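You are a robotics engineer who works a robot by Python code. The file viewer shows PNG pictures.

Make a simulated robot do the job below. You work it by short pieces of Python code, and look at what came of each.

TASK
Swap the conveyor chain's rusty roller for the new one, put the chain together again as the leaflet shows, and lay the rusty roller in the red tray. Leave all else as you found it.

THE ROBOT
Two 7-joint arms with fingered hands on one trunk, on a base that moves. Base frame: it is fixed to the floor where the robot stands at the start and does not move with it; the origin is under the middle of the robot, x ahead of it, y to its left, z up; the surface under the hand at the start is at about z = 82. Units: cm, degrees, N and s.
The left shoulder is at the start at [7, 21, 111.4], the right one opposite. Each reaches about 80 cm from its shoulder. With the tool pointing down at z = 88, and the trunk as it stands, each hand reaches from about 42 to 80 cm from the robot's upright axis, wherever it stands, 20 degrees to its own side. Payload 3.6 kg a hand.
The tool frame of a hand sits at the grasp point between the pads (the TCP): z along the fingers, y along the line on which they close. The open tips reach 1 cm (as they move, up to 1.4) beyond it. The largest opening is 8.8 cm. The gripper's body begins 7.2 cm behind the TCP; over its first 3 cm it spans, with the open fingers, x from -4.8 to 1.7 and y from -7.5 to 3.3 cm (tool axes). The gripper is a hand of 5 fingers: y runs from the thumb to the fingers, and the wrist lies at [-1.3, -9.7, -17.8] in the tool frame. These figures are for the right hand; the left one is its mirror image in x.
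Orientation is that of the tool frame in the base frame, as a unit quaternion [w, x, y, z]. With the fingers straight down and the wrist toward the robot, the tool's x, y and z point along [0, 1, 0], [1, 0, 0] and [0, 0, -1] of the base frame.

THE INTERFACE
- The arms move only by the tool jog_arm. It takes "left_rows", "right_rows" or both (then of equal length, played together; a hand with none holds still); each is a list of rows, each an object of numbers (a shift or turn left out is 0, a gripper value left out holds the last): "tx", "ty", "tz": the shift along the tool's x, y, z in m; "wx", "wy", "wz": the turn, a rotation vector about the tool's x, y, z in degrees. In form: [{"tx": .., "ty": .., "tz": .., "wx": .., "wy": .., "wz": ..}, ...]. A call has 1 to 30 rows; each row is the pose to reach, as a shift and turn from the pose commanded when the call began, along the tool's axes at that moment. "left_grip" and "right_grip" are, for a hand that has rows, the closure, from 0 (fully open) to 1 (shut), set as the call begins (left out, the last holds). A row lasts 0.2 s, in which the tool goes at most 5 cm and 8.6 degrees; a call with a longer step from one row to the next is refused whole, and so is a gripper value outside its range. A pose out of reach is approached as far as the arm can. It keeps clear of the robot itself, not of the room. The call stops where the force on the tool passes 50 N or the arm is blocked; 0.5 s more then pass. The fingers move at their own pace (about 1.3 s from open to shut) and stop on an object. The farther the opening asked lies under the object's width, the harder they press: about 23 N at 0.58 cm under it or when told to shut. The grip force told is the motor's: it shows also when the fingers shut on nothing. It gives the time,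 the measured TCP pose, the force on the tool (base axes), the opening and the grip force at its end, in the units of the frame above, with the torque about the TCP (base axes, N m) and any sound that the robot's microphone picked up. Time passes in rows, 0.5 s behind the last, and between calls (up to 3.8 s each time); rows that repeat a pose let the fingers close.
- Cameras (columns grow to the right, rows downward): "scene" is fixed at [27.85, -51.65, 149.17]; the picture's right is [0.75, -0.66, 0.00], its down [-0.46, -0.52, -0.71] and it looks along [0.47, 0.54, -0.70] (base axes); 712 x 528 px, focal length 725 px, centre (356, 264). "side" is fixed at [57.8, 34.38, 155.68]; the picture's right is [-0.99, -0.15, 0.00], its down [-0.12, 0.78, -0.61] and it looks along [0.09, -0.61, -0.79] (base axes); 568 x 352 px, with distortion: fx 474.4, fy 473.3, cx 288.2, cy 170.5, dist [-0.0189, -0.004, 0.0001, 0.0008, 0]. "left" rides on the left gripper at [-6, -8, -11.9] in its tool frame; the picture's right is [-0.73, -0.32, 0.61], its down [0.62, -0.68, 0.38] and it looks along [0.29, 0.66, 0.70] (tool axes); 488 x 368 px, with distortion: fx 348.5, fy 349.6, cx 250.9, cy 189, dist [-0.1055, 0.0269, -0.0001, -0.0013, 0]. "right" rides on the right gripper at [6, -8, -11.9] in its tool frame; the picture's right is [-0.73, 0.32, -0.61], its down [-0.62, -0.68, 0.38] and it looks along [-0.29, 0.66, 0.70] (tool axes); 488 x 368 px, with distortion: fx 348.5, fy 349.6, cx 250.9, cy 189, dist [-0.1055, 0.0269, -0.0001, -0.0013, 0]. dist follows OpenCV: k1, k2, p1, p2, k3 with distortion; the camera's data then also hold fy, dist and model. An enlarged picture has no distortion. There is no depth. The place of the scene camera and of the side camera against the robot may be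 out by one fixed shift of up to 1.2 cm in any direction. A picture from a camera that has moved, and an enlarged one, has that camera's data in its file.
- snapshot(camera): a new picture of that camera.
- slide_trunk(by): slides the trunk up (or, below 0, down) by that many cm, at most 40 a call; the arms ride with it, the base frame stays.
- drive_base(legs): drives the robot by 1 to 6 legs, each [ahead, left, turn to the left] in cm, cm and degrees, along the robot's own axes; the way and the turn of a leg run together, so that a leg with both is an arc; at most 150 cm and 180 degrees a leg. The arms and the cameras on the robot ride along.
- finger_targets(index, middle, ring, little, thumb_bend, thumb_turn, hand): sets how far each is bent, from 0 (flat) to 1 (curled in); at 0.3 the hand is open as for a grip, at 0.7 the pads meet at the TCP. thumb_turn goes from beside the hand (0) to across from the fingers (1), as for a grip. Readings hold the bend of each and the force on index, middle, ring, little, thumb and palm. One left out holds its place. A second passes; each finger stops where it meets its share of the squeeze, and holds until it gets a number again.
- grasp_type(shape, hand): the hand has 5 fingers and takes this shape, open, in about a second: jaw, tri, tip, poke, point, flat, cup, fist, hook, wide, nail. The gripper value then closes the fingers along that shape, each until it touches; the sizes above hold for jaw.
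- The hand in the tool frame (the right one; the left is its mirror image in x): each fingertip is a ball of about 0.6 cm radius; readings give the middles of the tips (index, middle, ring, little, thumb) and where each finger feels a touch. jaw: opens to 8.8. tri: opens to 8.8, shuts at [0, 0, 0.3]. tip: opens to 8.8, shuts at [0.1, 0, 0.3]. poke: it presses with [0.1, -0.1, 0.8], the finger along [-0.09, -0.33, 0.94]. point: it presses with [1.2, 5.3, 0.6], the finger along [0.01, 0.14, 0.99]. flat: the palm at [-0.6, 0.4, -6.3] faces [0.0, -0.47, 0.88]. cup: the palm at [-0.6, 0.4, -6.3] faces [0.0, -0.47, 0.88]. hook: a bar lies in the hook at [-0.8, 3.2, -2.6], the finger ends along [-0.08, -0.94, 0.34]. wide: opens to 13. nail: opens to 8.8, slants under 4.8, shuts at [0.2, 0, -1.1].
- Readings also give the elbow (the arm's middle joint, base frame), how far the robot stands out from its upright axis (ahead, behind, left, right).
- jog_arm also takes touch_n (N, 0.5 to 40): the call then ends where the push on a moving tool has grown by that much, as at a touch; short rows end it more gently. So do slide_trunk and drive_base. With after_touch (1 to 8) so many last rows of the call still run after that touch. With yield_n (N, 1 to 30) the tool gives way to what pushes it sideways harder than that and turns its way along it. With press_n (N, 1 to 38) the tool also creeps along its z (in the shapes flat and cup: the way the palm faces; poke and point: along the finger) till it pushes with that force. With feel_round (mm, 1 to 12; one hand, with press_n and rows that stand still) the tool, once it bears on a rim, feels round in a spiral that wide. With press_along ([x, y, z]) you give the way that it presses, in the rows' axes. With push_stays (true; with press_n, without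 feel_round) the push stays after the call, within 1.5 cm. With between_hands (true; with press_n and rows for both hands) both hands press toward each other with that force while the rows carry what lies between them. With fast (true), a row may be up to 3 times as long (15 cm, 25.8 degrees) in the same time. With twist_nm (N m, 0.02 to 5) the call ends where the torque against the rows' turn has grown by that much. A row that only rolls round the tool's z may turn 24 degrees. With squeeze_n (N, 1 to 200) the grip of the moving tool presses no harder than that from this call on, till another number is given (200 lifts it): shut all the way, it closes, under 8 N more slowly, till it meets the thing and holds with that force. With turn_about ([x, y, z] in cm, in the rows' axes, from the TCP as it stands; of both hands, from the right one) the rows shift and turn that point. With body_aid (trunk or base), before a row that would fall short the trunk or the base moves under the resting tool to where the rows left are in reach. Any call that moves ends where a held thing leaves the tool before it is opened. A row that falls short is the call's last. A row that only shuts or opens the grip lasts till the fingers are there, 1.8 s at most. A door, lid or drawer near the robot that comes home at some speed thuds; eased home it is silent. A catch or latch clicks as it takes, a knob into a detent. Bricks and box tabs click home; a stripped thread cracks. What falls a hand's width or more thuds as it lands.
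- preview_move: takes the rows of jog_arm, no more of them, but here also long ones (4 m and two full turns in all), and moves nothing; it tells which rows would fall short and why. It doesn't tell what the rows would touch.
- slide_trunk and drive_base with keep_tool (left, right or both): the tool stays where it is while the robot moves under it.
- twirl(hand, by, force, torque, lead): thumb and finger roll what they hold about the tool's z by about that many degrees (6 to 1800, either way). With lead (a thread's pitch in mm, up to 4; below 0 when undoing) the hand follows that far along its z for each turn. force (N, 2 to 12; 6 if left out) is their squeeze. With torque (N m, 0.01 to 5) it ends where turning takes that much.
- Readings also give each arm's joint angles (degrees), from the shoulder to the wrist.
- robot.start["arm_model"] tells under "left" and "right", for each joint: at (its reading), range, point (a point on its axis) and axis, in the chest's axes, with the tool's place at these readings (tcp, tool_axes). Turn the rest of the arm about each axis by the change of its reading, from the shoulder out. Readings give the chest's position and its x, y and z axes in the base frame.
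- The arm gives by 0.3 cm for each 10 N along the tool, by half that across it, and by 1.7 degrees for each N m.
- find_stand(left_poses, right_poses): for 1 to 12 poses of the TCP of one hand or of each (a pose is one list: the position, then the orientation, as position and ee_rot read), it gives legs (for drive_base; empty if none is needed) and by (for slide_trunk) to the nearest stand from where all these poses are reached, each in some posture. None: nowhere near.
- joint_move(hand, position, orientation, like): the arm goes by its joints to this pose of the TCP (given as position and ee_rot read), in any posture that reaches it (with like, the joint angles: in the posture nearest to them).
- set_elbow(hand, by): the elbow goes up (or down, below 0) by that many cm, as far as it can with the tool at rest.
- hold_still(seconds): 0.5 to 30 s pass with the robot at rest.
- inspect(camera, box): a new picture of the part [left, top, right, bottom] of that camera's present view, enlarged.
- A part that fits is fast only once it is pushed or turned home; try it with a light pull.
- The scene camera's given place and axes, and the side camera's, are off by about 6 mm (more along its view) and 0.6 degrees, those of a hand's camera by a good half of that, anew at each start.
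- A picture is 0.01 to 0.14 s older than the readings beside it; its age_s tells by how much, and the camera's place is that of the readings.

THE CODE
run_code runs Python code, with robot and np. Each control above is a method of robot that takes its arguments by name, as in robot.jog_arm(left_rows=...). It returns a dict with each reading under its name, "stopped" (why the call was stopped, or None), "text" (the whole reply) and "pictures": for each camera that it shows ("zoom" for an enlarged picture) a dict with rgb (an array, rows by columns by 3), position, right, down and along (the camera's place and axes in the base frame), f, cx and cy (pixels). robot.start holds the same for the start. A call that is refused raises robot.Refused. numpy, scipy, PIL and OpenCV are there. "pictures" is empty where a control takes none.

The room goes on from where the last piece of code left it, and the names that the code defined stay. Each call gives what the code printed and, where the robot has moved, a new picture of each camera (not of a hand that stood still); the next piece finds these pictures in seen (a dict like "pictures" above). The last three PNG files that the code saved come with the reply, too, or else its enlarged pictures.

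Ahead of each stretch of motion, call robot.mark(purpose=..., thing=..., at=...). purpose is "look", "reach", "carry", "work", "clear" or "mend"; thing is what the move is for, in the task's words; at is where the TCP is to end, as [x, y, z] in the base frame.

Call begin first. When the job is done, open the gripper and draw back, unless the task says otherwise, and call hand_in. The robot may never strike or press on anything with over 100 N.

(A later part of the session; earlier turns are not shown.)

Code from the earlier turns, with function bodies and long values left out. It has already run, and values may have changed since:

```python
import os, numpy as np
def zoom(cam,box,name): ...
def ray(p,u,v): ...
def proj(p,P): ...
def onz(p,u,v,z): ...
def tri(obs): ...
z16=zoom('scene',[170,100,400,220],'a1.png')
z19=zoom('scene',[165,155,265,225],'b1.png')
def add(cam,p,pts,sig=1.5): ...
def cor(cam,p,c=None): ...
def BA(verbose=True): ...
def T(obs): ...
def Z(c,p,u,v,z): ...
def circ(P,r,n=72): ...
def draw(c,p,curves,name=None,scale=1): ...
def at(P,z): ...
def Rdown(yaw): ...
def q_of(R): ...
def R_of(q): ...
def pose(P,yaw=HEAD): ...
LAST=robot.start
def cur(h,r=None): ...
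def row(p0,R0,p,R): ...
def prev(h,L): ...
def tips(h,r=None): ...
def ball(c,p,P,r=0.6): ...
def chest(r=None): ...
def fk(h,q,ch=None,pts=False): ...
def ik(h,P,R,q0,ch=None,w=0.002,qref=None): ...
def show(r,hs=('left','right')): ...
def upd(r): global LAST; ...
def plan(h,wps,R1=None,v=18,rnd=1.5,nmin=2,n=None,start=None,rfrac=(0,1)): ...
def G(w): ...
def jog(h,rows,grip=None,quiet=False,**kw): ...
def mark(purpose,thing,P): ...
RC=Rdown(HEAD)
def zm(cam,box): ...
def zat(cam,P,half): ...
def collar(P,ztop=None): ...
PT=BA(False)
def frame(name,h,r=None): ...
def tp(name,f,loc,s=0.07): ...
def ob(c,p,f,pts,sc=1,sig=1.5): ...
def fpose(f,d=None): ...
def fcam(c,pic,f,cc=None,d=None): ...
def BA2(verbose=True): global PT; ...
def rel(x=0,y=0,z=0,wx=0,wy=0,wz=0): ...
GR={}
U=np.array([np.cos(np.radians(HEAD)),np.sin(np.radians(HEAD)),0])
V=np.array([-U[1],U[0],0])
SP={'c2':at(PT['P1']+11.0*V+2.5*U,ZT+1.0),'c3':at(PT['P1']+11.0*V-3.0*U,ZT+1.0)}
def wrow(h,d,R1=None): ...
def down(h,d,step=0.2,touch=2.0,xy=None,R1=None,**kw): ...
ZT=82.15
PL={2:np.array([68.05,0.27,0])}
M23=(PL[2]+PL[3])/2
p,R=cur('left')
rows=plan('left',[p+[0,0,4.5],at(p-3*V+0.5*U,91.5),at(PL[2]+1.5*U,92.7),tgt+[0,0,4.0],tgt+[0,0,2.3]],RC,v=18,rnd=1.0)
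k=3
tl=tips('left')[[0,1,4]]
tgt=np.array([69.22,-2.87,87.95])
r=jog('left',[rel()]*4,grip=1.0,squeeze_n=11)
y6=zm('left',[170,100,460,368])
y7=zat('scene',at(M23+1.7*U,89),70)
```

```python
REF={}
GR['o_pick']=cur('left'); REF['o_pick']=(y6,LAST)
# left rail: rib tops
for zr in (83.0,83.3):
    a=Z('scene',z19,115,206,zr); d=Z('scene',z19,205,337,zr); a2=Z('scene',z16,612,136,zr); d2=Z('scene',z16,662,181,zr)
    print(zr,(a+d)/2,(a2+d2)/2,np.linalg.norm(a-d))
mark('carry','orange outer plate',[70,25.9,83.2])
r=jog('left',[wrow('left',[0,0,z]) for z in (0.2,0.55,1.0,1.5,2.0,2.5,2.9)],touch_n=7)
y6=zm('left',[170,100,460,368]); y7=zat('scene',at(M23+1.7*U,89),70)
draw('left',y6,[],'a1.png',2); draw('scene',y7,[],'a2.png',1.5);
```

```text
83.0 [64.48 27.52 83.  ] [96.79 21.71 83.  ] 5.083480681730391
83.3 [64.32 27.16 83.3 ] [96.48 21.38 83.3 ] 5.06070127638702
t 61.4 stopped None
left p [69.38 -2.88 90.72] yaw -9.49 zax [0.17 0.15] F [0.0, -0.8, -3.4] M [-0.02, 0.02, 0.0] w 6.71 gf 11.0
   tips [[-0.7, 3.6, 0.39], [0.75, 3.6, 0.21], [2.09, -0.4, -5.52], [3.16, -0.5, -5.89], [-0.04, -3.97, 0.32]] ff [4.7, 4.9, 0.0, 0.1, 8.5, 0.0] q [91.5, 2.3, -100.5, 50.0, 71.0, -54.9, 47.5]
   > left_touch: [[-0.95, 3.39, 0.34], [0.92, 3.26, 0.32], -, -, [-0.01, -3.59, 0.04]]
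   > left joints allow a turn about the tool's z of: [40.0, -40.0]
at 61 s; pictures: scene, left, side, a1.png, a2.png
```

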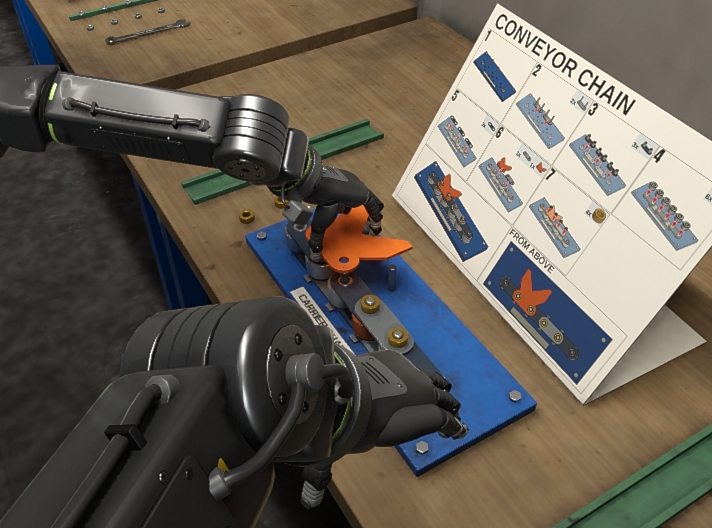

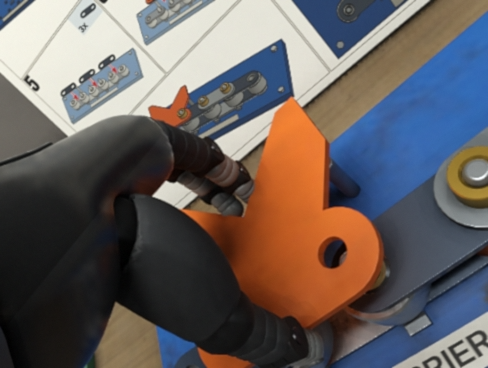

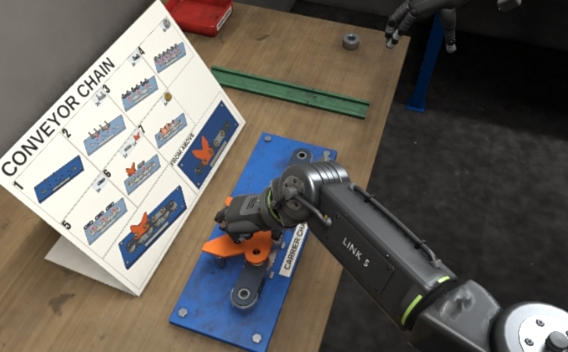

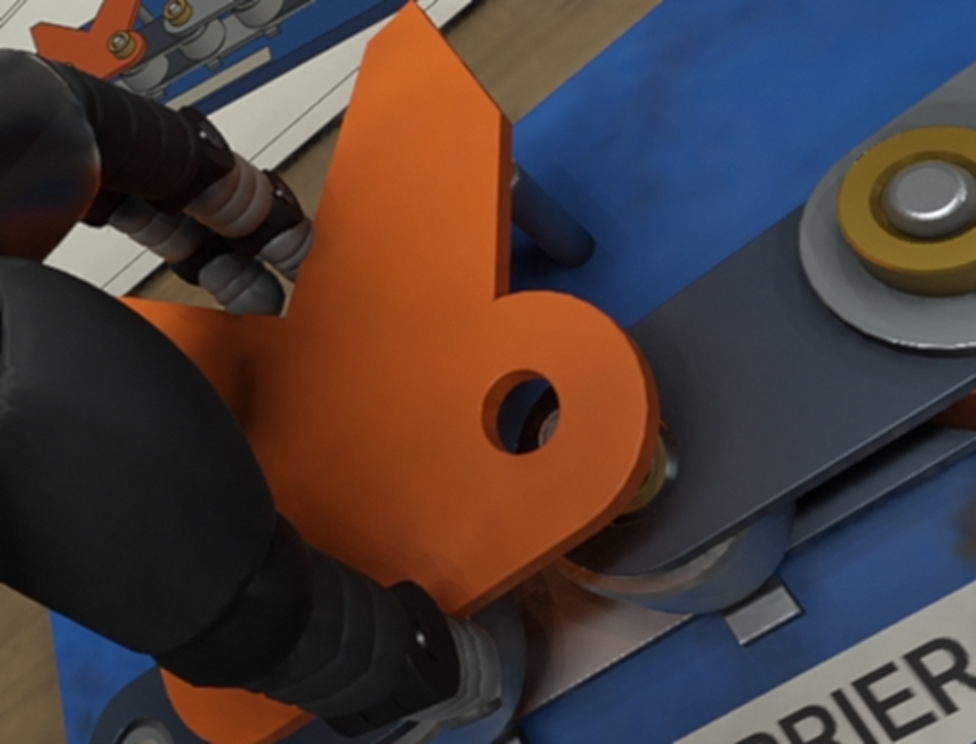

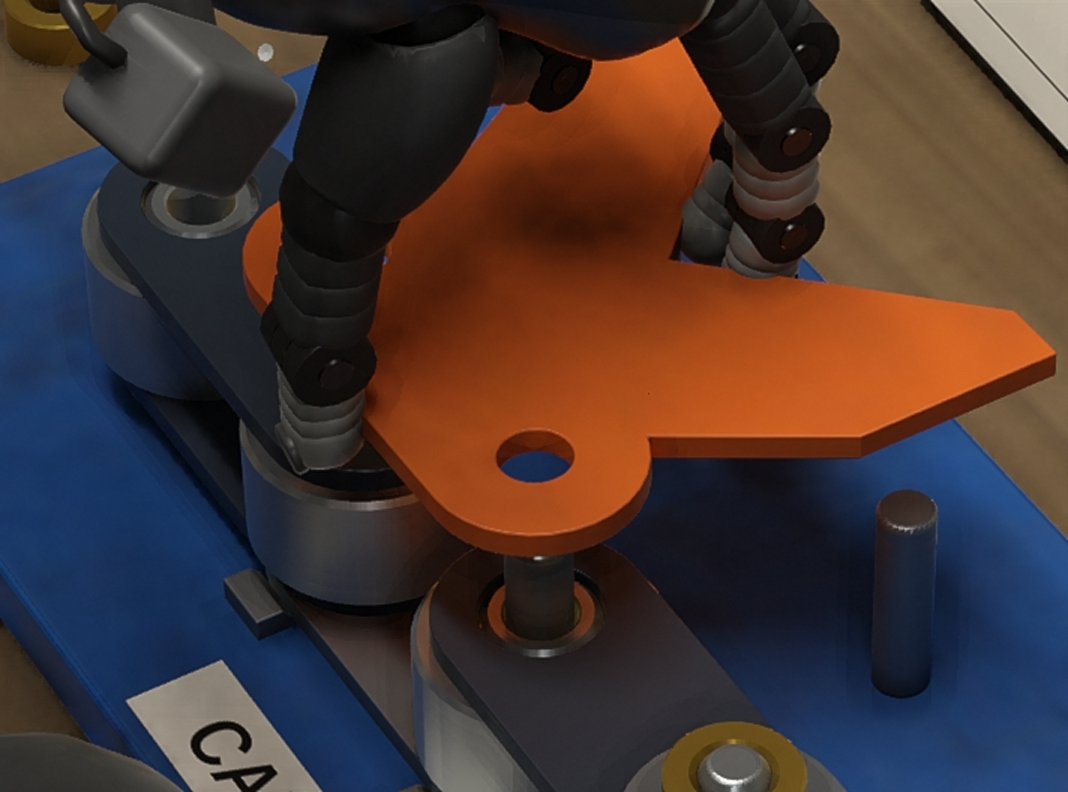

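```python
tgt=np.array([69.8,26.15,83.3])
p,R=cur('left')
r=jog('left',plan('left',[at(p,92.0),at(p+10*V,91.8),tgt+[0,-1.5,5.5],tgt+[0,0,1.3]],R,v=18,rnd=1.2))
y6=zm('left',[100,60,460,368]); y7=zat('scene',cur('left')[0],70)
tl=tips('left')[[0,1,4]]
draw('left',y6,[],'a1.png',2); draw('scene',y7,[ball('scene',y7,t) for t in tl]+[ball('scene',y7,t-[0,0,1.3]) for t in tl],'a2.png',1.5);
```

```text
t 65.5 stopped None
left p [70.01 26.15 84.49] yaw -9.49 zax [0.17 0.15] F [0.0, -0.2, -2.6] M [0.01, 0.01, -0.03] w 6.71 gf 11.2
   tips [[-0.56, 3.66, 0.37], [0.75, 3.6, 0.21], [2.09, -0.4, -5.52], [3.16, -0.5, -5.89], [-0.04, -3.97, 0.32]] ff [4.9, 5.0, 0.0, 0.0, 8.3, 0.0] q [86.0, 37.6, -100.7, 60.8, 81.1, -41.0, 20.2]
   > left_touch: [[-0.95, 3.4, 0.33], [0.94, 3.34, 0.38], -, -, [-0.01, -3.45, 0.11]]
   > left joints allow a turn about the tool's z of: [40.0, -80.0]
at 66 s; pictures: scene, left, side, a1.png, a2.png
```

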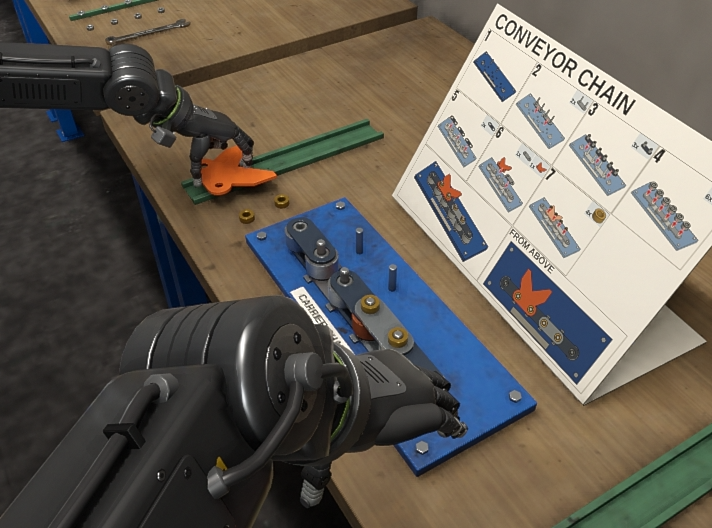

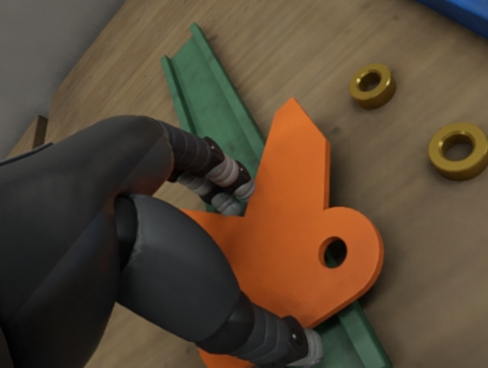

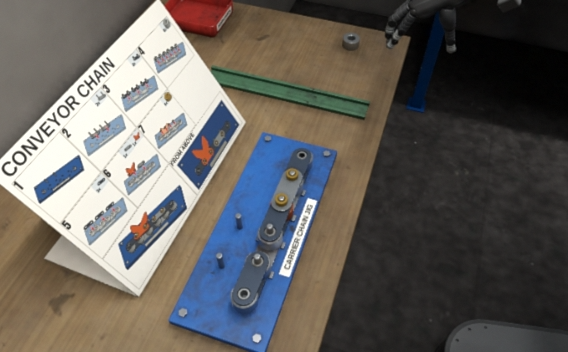

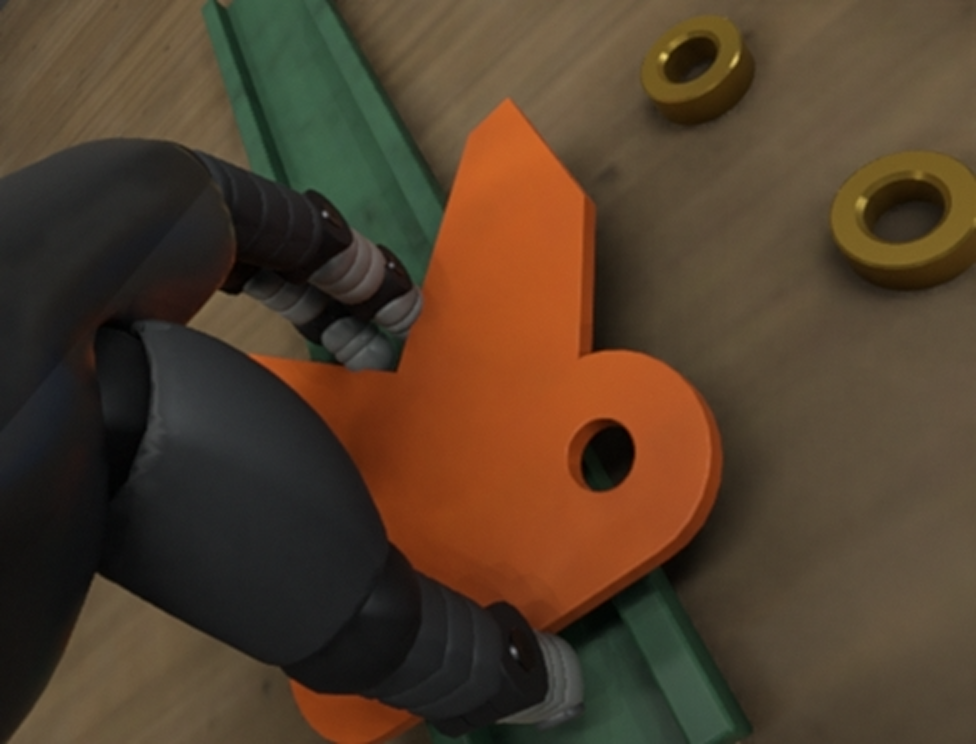

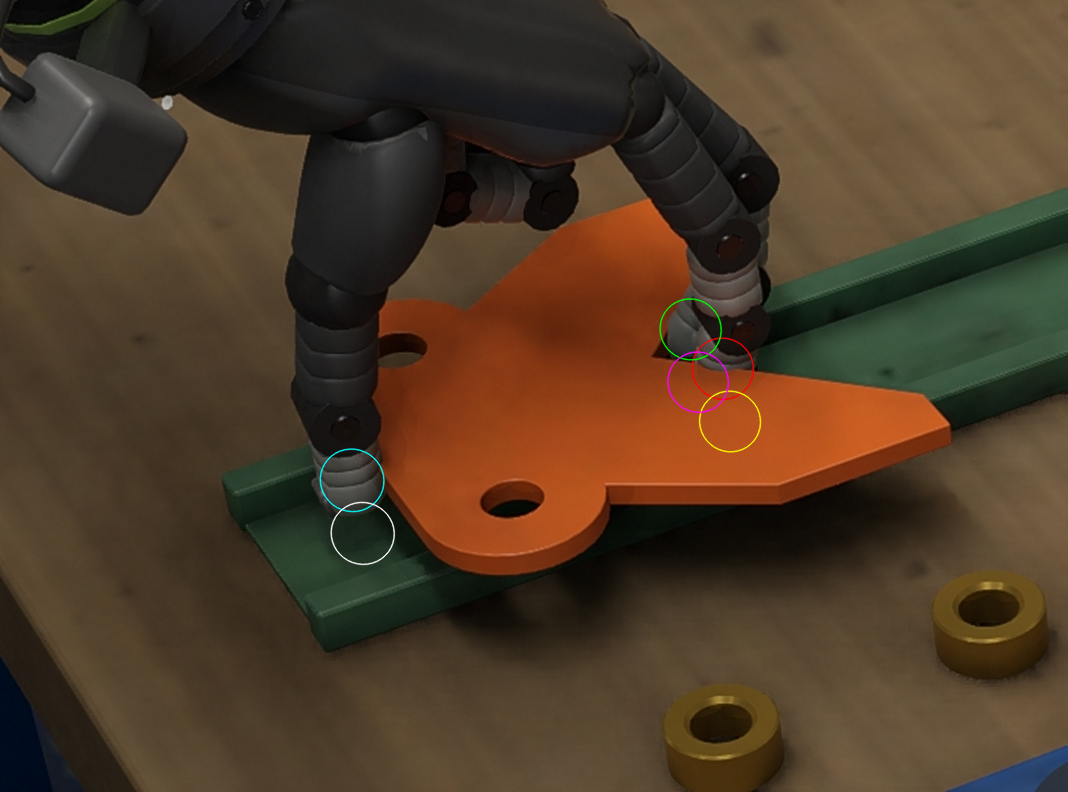

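```python
REF['rail']=(y6,y7,LAST)
print('c2',T([('left',y6,692/2,59/2),('scene',y7,989/1.5,605/1.5)]),Z('left',y6,692/2,59/2,83.15))
print('c3',T([('left',y6,908/2,206/2),('scene',y7,721/1.5,720/1.5)]),Z('left',y6,908/2,206/2,83.15))
e1=Z('left',y6,668/2,600/2,83.05); e2=Z('left',y6,722/2,730/2,83.05); p,R=cur('left')
print('near rib in tool',R.T@(Z('left',y6,680/2,680/2,83.05)-p),R.T@(Z('left',y6,385/2,130/2,83.05)-p),R.T@(Z('left',y6,245/2,130/2,83.05)-p))
r=down('left',1.6,0.2,touch=2.5)
GR['o_set']=cur('left')
y6=zm('left',[170,100,460,368]); y7=zat('scene',cur('left')[0],70)
draw('left',y6,[],'a1.png',2); draw('scene',y7,[],'a2.png',1.5);
```

```text
c2 (array([73.77, 16.74, 83.02]), [0.02, 0.02]) [73.63 16.78 83.15]
c3 (array([67.96, 17.31, 83.06]), [0.01, 0.01]) [67.9  17.34 83.15]
near rib in tool [-1.69 -4.77  1.42] [-1.96 11.18  1.46] [ 2.5  17.07  1.49]
t 67.7 stopped stopped in row 8 (left hand): the force on the tool changed by as much as was asked; the commanded pose now lies on the row's line, as far along as the tool got
left p [69.87 26.04 83.43] yaw -9.49 zax [ 0.48 -0.04] F [0.6, -0.3, -1.4] M [-0.01, 0.0, 0.02] w 6.95 gf 10.3
   tips [[-0.68, 3.55, 0.4], [0.75, 3.6, 0.21], [2.09, -0.4, -5.52], [3.16, -0.5, -5.89], [-0.04, -3.97, 0.32]] ff [6.0, 5.5, 0.0, 0.0, 8.4, 0.0] q [84.6, 37.3, -100.6, 60.3, 80.3, -39.8, 20.6]
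   > left_touch: [[-1.06, 3.42, 0.25], [1.0, 3.46, 0.3], -, -, [-0.02, -3.61, 0.04]]
   > left joints allow a turn about the tool's z of: [40.0, -80.0]
   > stopped in row 8 (left hand): the force on the tool changed by as much as was asked; the commanded pose now lies on the row's line, as far along as the tool got
at 68 s; pictures: scene, left, side, a1.png, a2.png
```

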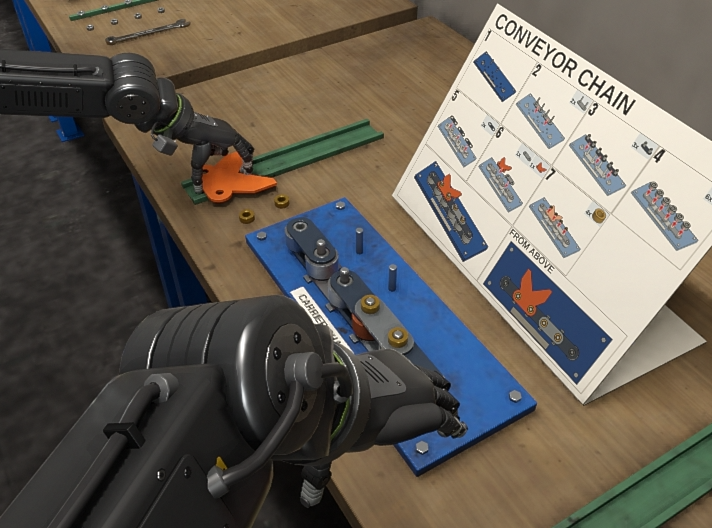

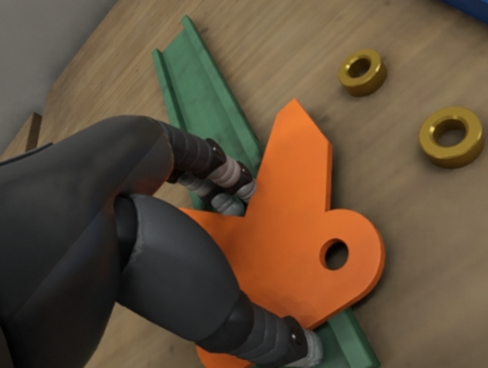

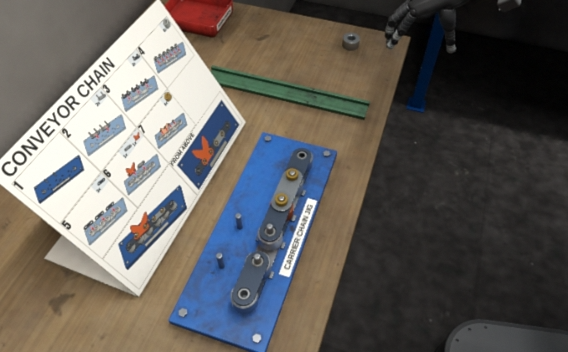

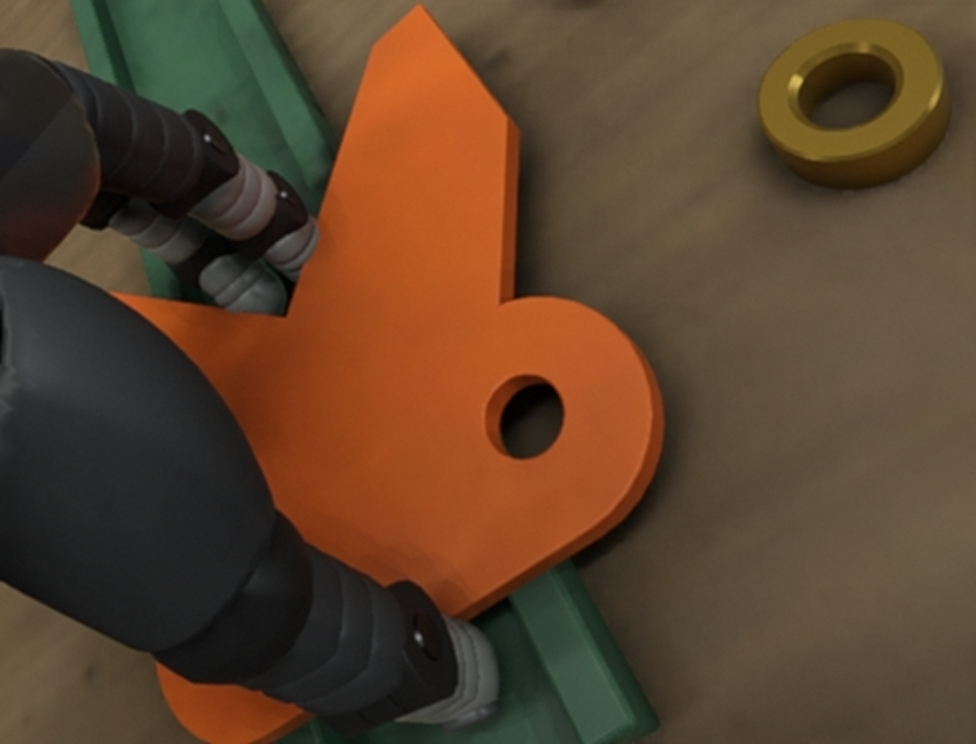

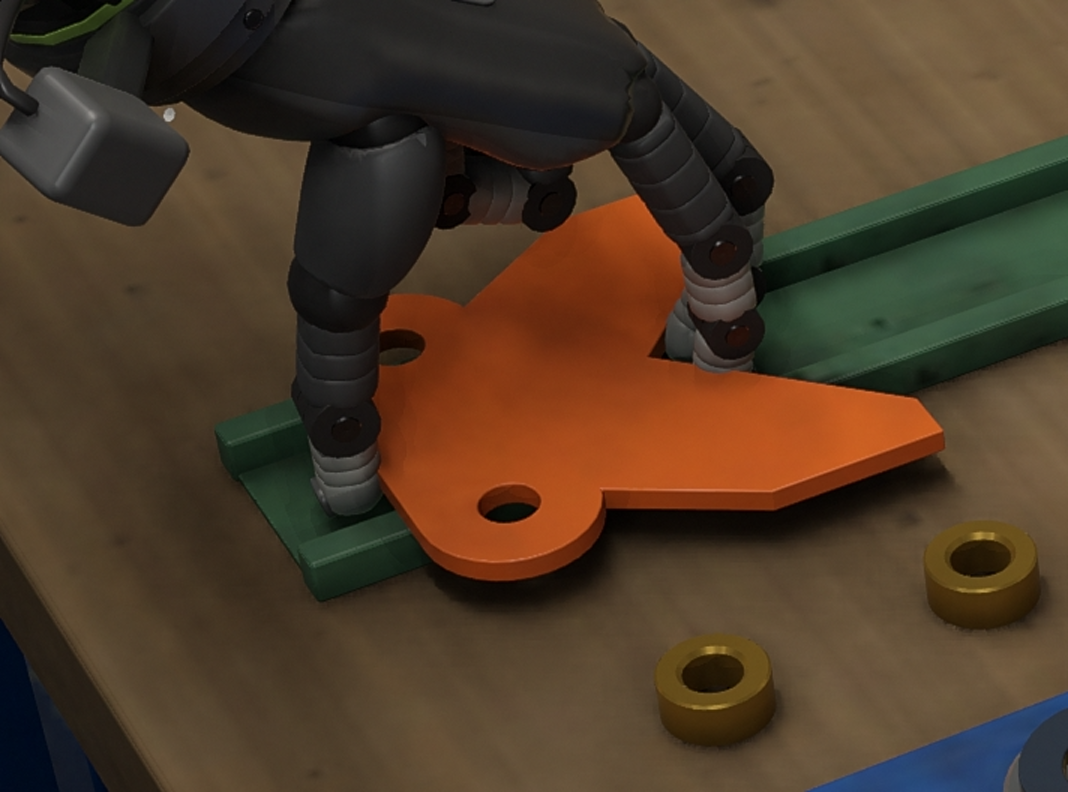

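```python
REF['o_set']=(y6,LAST)
p,R=cur('left')
mark('clear','orange outer plate',p+[0,0,6])
r=jog('left',[rel(),rel()]+plan('left',[p+[0,0,6]],R,v=12),grip=G(8.1),squeeze_n=200)
qr=np.array(LAST['right_joint angles'])
for tz in (94,97):
  for qref in ([95,25,-108,77,65,-58,72],[85,28,-95,77,55,-68,68],[100,25,-118,77,68,-52,78]):
    q1,e=ik('right',at(PL[5],tz),RC,np.array(qref,float))
    print('target',q1.round(0),round(e,2))
    for s in np.linspace(0,1,6):
        P,RR,J=fk('right',qr+(q1-qr)*s,pts=True); print('   ',P,RR[:,2],'elbow',J[3])
rows=plan('right',[at(PL[5],93)+[-2,-2,3],at(PL[5],93)],RC)
print(robot.preview_move(right_rows=rows)['text'])
```

```text
t 70.4 stopped None
left p [69.76 26.11 89.38] yaw -9.66 zax [ 0.32 -0.03] F [0.4, -0.2, -1.0] M [-0.02, -0.02, 0.02] w 8.13 gf 0.1
   tips [[-0.67, 4.28, 0.37], [0.69, 4.61, 0.36], [2.1, -0.63, -4.64], [2.94, -0.69, -5.24], [0.02, -4.68, 0.19]] ff [0.1, 0.0, 0.0, 0.0, 0.0, 0.1] q [89.8, 39.3, -98.0, 63.8, 81.1, -46.8, 20.2]
   > left joints allow a turn about the tool's z of: [40.0, -80.0]
target [ 102.   34. -108.   84.   67.  -63.   69.] 0.0
    [ 45.71 -33.18 106.75] [ 0.  0. -1.] elbow [  9.9  -47.51 126.79]
    [ 46.8  -40.66 102.44] [ 0.07  0.27 -0.96] elbow [  7.69 -51.16 117.73]
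    [ 50.38 -38.7   95.21] [ 0.05  0.47 -0.88] elbow [ 11.72 -51.44 109.49]
    [ 55.56 -29.92  90.49] [-0.05  0.52 -0.85] elbow [ 19.97 -48.49 105.87]
    [ 60.16 -20.73  89.87] [-0.12  0.36 -0.93] elbow [ 28.57 -42.92 108.45]
    [ 65.05 -16.72  94.  ] [-0. -0. -1.] elbow [ 33.77 -35.64 116.1 ]
target [ 92.  35. -92.  84.  59. -71.  64.] 0.0
    [ 45.71 -33.18 106.75] [ 0.  0. -1.] elbow [  9.9  -47.51 126.79]
    [ 46.87 -41.08 103.05] [ 0.07  0.22 -0.97] elbow [  7.86 -51.09 118.01]
    [ 50.14 -40.66  96.15] [ 0.05  0.39 -0.92] elbow [ 11.38 -51.5  109.73]
    [ 55.37 -33.32  91.13] [-0.03  0.44 -0.9 ] elbow [ 18.98 -48.8  105.22]
    [ 60.47 -23.78  90.3 ] [-0.09  0.31 -0.95] elbow [ 27.58 -43.45 106.15]
    [ 65.05 -16.72  94.  ] [ 0. -0. -1.] elbow [ 33.87 -36.22 111.99]
target [ 108.   31. -118.   84.   72.  -58.   71.] 0.0
    [ 45.71 -33.18 106.75] [ 0.  0. -1.] elbow [  9.9  -47.51 126.79]
    [ 46.81 -40.28 101.98] [ 0.07  0.31 -0.95] elbow [  7.65 -51.22 117.44]
    [ 50.62 -37.13  94.57] [ 0.04  0.53 -0.85] elbow [ 12.12 -51.35 109.15]
    [ 55.64 -27.29  90.05] [-0.08  0.57 -0.82] elbow [ 20.85 -48.11 106.15]
    [ 59.83 -18.48  89.45] [-0.14  0.39 -0.91] elbow [ 29.37 -42.25 109.87]
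    [ 65.05 -16.72  94.  ] [ 0. -0. -1.] elbow [ 33.66 -34.77 118.62]
target [ 105.   34. -106.   83.   69.  -66.   67.] 0.0
    [ 45.71 -33.18 106.75] [ 0.  0. -1.] elbow [  9.9  -47.51 126.79]
    [ 46.76 -40.61 102.9 ] [ 0.07  0.27 -0.96] elbow [  7.63 -51.15 117.76]
    [ 50.43 -38.66  96.24] [ 0.05  0.48 -0.88] elbow [ 11.74 -51.44 109.61]
    [ 55.75 -29.93  92.18] [-0.05  0.53 -0.85] elbow [ 20.09 -48.5  106.27]
    [ 60.4  -20.77  92.23] [-0.12  0.36 -0.92] elbow [ 28.64 -42.95 109.29]
    [ 65.05 -16.72  97.  ] [ 0. -0. -1.] elbow [ 33.51 -35.65 117.36]
target [ 94.  35. -90.  83.  61. -74.  63.] 0.0
    [ 45.71 -33.18 106.75] [ 0.  0. -1.] elbow [  9.9  -47.51 126.79]
    [ 46.83 -41.03 103.5 ] [ 0.07  0.22 -0.97] elbow [  7.8  -51.09 118.02]
    [ 50.18 -40.59  97.12] [ 0.06  0.4  -0.92] elbow [ 11.42 -51.5  109.81]
    [ 55.55 -33.27  92.76] [-0.03  0.45 -0.89] elbow [ 19.18 -48.78 105.57]
    [ 60.68 -23.76  92.62] [-0.09  0.31 -0.95] elbow [ 27.8  -43.41 106.95]
    [ 65.05 -16.72  97.  ] [ 0. -0. -1.] elbow [ 33.85 -36.14 113.3 ]
target [ 111.   32. -116.   83.   75.  -60.   69.] 0.0
    [ 45.71 -33.18 106.75] [ 0.  0. -1.] elbow [  9.9  -47.51 126.79]
    [ 46.77 -40.23 102.47] [ 0.07  0.31 -0.95] elbow [  7.58 -51.21 117.48]
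    [ 50.67 -37.14  95.63] [ 0.04  0.53 -0.85] elbow [ 12.12 -51.36 109.31]
    [ 55.84 -27.4   91.78] [-0.08  0.57 -0.81] elbow [ 20.91 -48.16 106.59]
    [ 60.1  -18.6   91.85] [-0.14  0.39 -0.91] elbow [ 29.34 -42.33 110.71]
    [ 65.05 -16.72  97.  ] [ 0. -0. -1.] elbow [ 33.25 -34.86 119.83]
right hand would fall short: row 11, 12, 13 (row 11: joint 1, 2 at its end (1 is at the shoulder); short by 0.6 cm and 0.0 degrees; another posture of the arm reaches the last pose; with body_aid the robot looks for a place from which the rows are in reach)
right fingertips at the last pose, as now bent (base frame): [[69.8, -17.1, 92.9], [69.6, -18.4, 92.8], [69.4, -19.8, 93.1], [69.0, -21.1, 94.7], [59.9, -15.8, 93.0]]
at 70 s; pictures: scene, left, side
```

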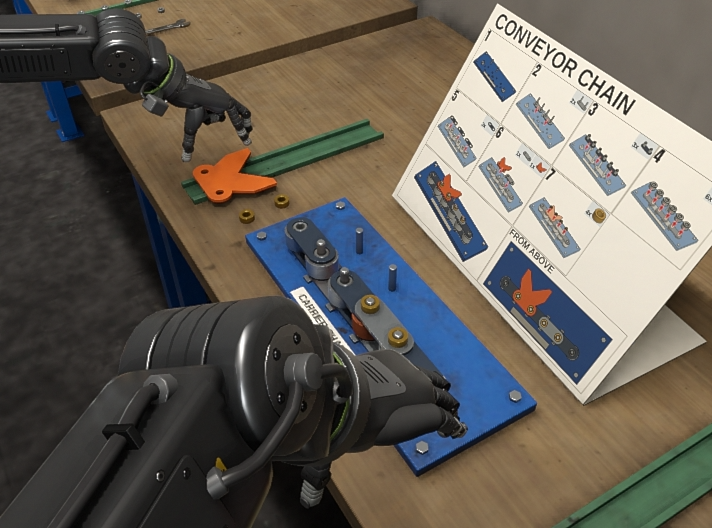

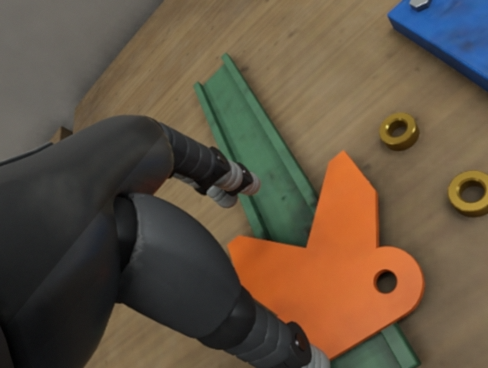

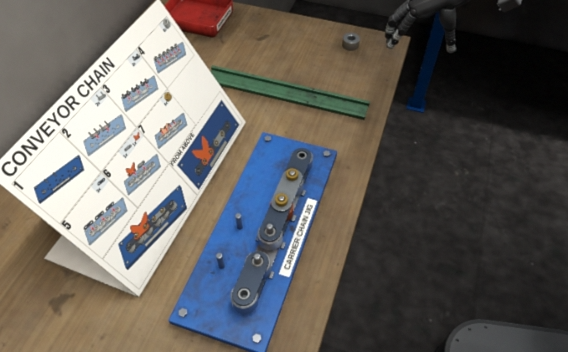

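```python
mark('reach','right collar of the grey plate',at(PL[5],88.95))
upd(robot.grasp_type(shape='tri',hand='right'))
P=at(PL[5]-1.0*U,99)
q1,e=ik('right',P,RC,np.array([104,35,-104,84,68,-68,66.])); print(q1,e)
r=upd(robot.joint_move(hand='right',position=[float(v) for v in P],orientation=q_of(RC),like=[float(v) for v in q1])); show(r,['right'])
r=jog('right',plan('right',[at(PL[5],93),at(PL[5],91.0)],RC,v=16),grip=G(3.2))
y6=zm('right',[128,185,288,345]); y7=zat('side',at(PT['P5'],90),40); y8=zm('right',[0,60,300,330])
tr=tips('right')[[0,1,4]]
draw('right',y6,collar(PT['P5'])+[PT['P5']]+[ball('right',y6,t) for t in tr],'a1.png',2); draw('side',y7,[ball('side',y7,t) for t in tr]+[PT['P5']],'a2.png',2); draw('right',y8,[PT['P4'],PT['P5'],PT['P3']],'a3.png',2);
```

```text
[ 105.34   34.88 -103.08   85.74   69.33  -69.35   66.28] 2.9458651294265896e-05
t 75.3 stopped None
right p [ 64.14 -16.52  98.97] yaw -9.98 zax [-0.15  0.18] F [0.1, 0.5, -1.2] M [-0.01, 0.02, 0.01] w 8.63 gf 0.0
   tips [[0.69, 4.84, 0.18], [-0.68, 4.93, 0.33], [-2.07, -0.57, -4.77], [-3.08, -0.62, -5.21], [-0.06, -5.0, 0.07]] ff [0.1, 0.0, 0.0, 0.1, 0.0, 0.0] q [110.7, 34.1, -110.7, 86.5, 73.5, -65.2, 68.0]
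t 76.6 stopped None
right p [ 64.83 -16.66  90.81] yaw -9.82 zax [ 0.13 -0.34] F [-0.2, -0.4, 0.6] M [0.01, 0.01, -0.01] w 3.23 gf 0.1
   tips [[0.62, 1.99, 0.23], [-0.68, 2.22, 0.36], [-2.07, -0.57, -4.77], [-3.08, -0.62, -5.21], [0.01, -2.19, 0.19]] ff [0.0, 0.0, 0.0, 0.0, 0.1, 0.0] q [101.9, 33.2, -112.5, 85.2, 64.6, -59.4, 73.2]
   > right joints allow a turn about the tool's z of: [70.0, -100.0]
at 77 s; pictures: scene, right, side, a1.png, a2.png, a3.png
```

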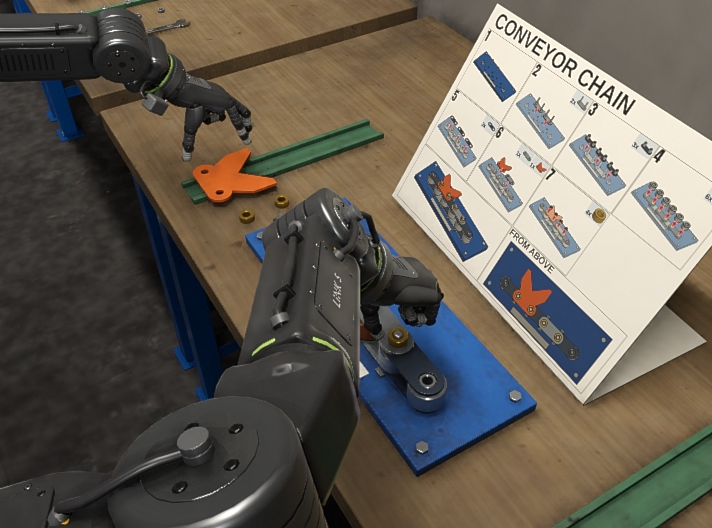

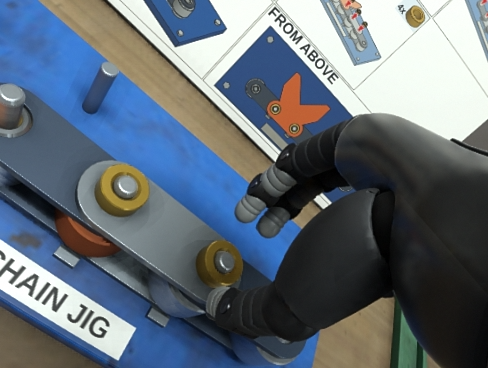

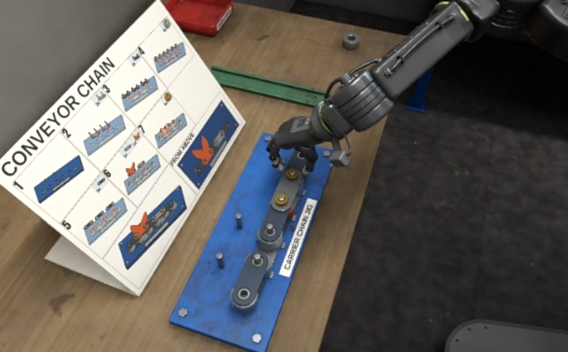

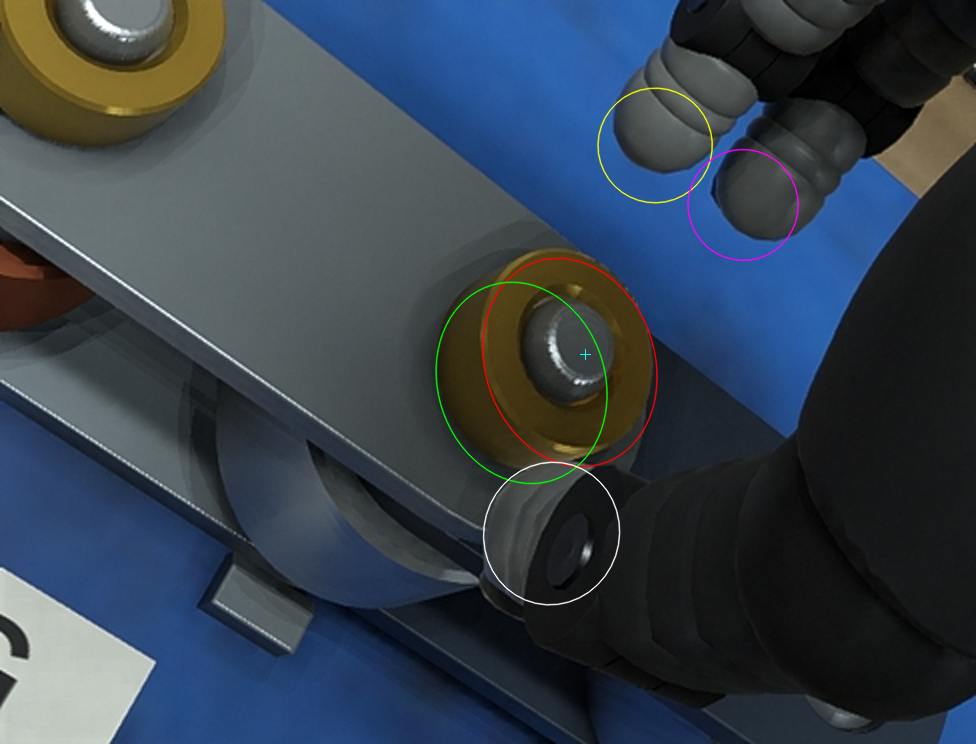

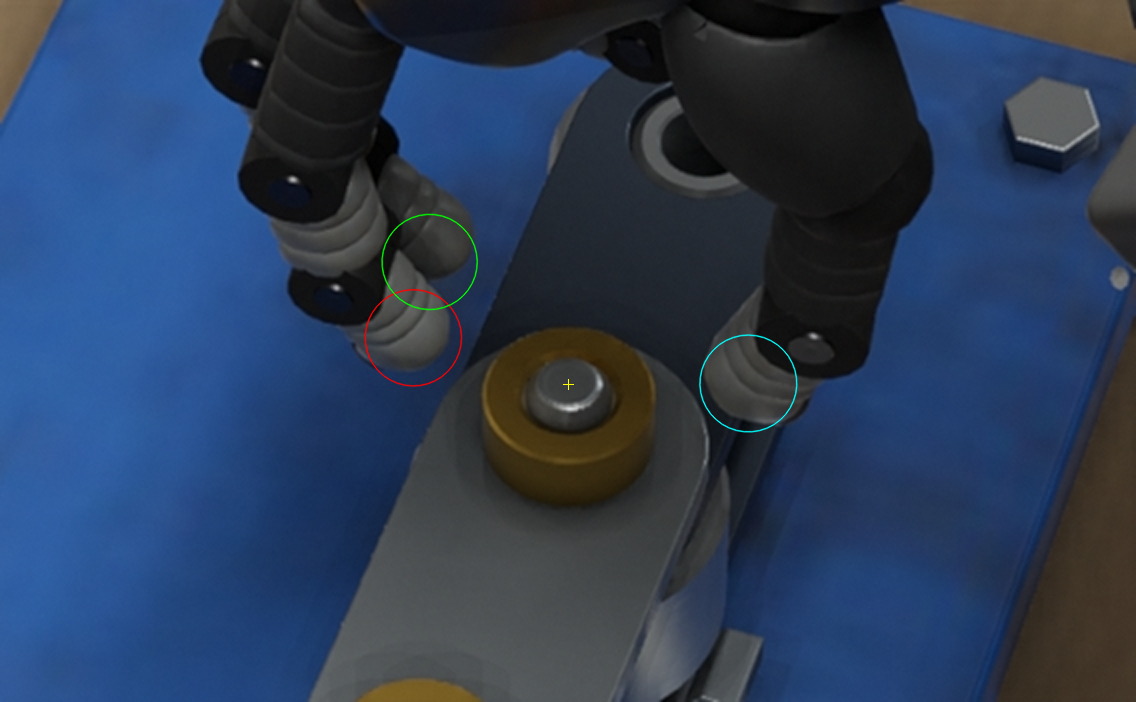

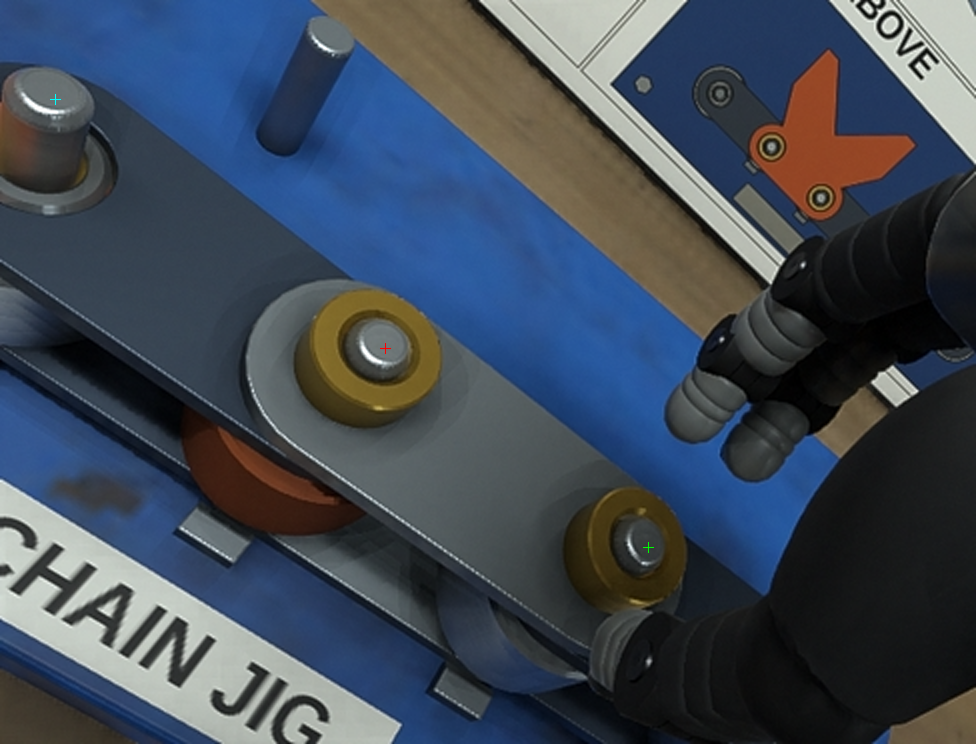

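```python
frame('r1','right'); 
for i in (0,1,4): tp(f'tr1_{i}','r1',LAST['right_fingertips'][i],0.09)
ob('right',y6,'r1',{'P5':(584,345),'tr1_0':(668,120),'tr1_1':(766,188)},2,2.5); ob('right',y6,'r1',{'tr1_4':(553,545)},2,6)
ob('right',y8,'r1',{'P4':(384,344),'P3':(53,92)},2,1.5)
ob('side',y7,None,{'tr1_0':(405,326),'tr1_1':(430,235),'tr1_4':(748,378)},2,3)
tgt=np.array([64.95,-16.76,88.97])
r=jog('right',plan('right',[tgt+[0,0,0.9],tgt],RC,v=5,rnd=0.2,nmin=3),grip=G(3.0))
y6=zm('right',[128,185,288,345]); y7=zat('side',at(PT['P5'],90),40)
tr=tips('right')[[0,1,4]]
draw('right',y6,collar(PT['P5'])+[PT['P5']]+[ball('right',y6,t) for t in tr],'a1.png',2); draw('side',y7,[ball('side',y7,t) for t in tr]+[PT['P5']],'a2.png',2);
```

```text
t 77.7 stopped None
right p [ 65.13 -16.91  89.17] yaw -10.39 zax [-0.32  0.03] F [-0.7, 0.0, -0.1] M [-0.01, 0.01, 0.0] w 3.19 gf 0.1
   tips [[0.78, 2.05, 0.31], [-0.66, 2.13, 0.37], [-2.17, -0.62, -4.52], [-3.08, -0.62, -5.21], [0.01, -2.19, 0.19]] ff [0.0, 0.0, 0.1, 0.1, 0.0, 0.0] q [100.8, 32.4, -114.1, 83.8, 64.4, -57.5, 74.3]
   > right joints allow a turn about the tool's z of: [70.0, -100.0]
at 78 s; pictures: scene, right, side, a1.png, a2.png
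```

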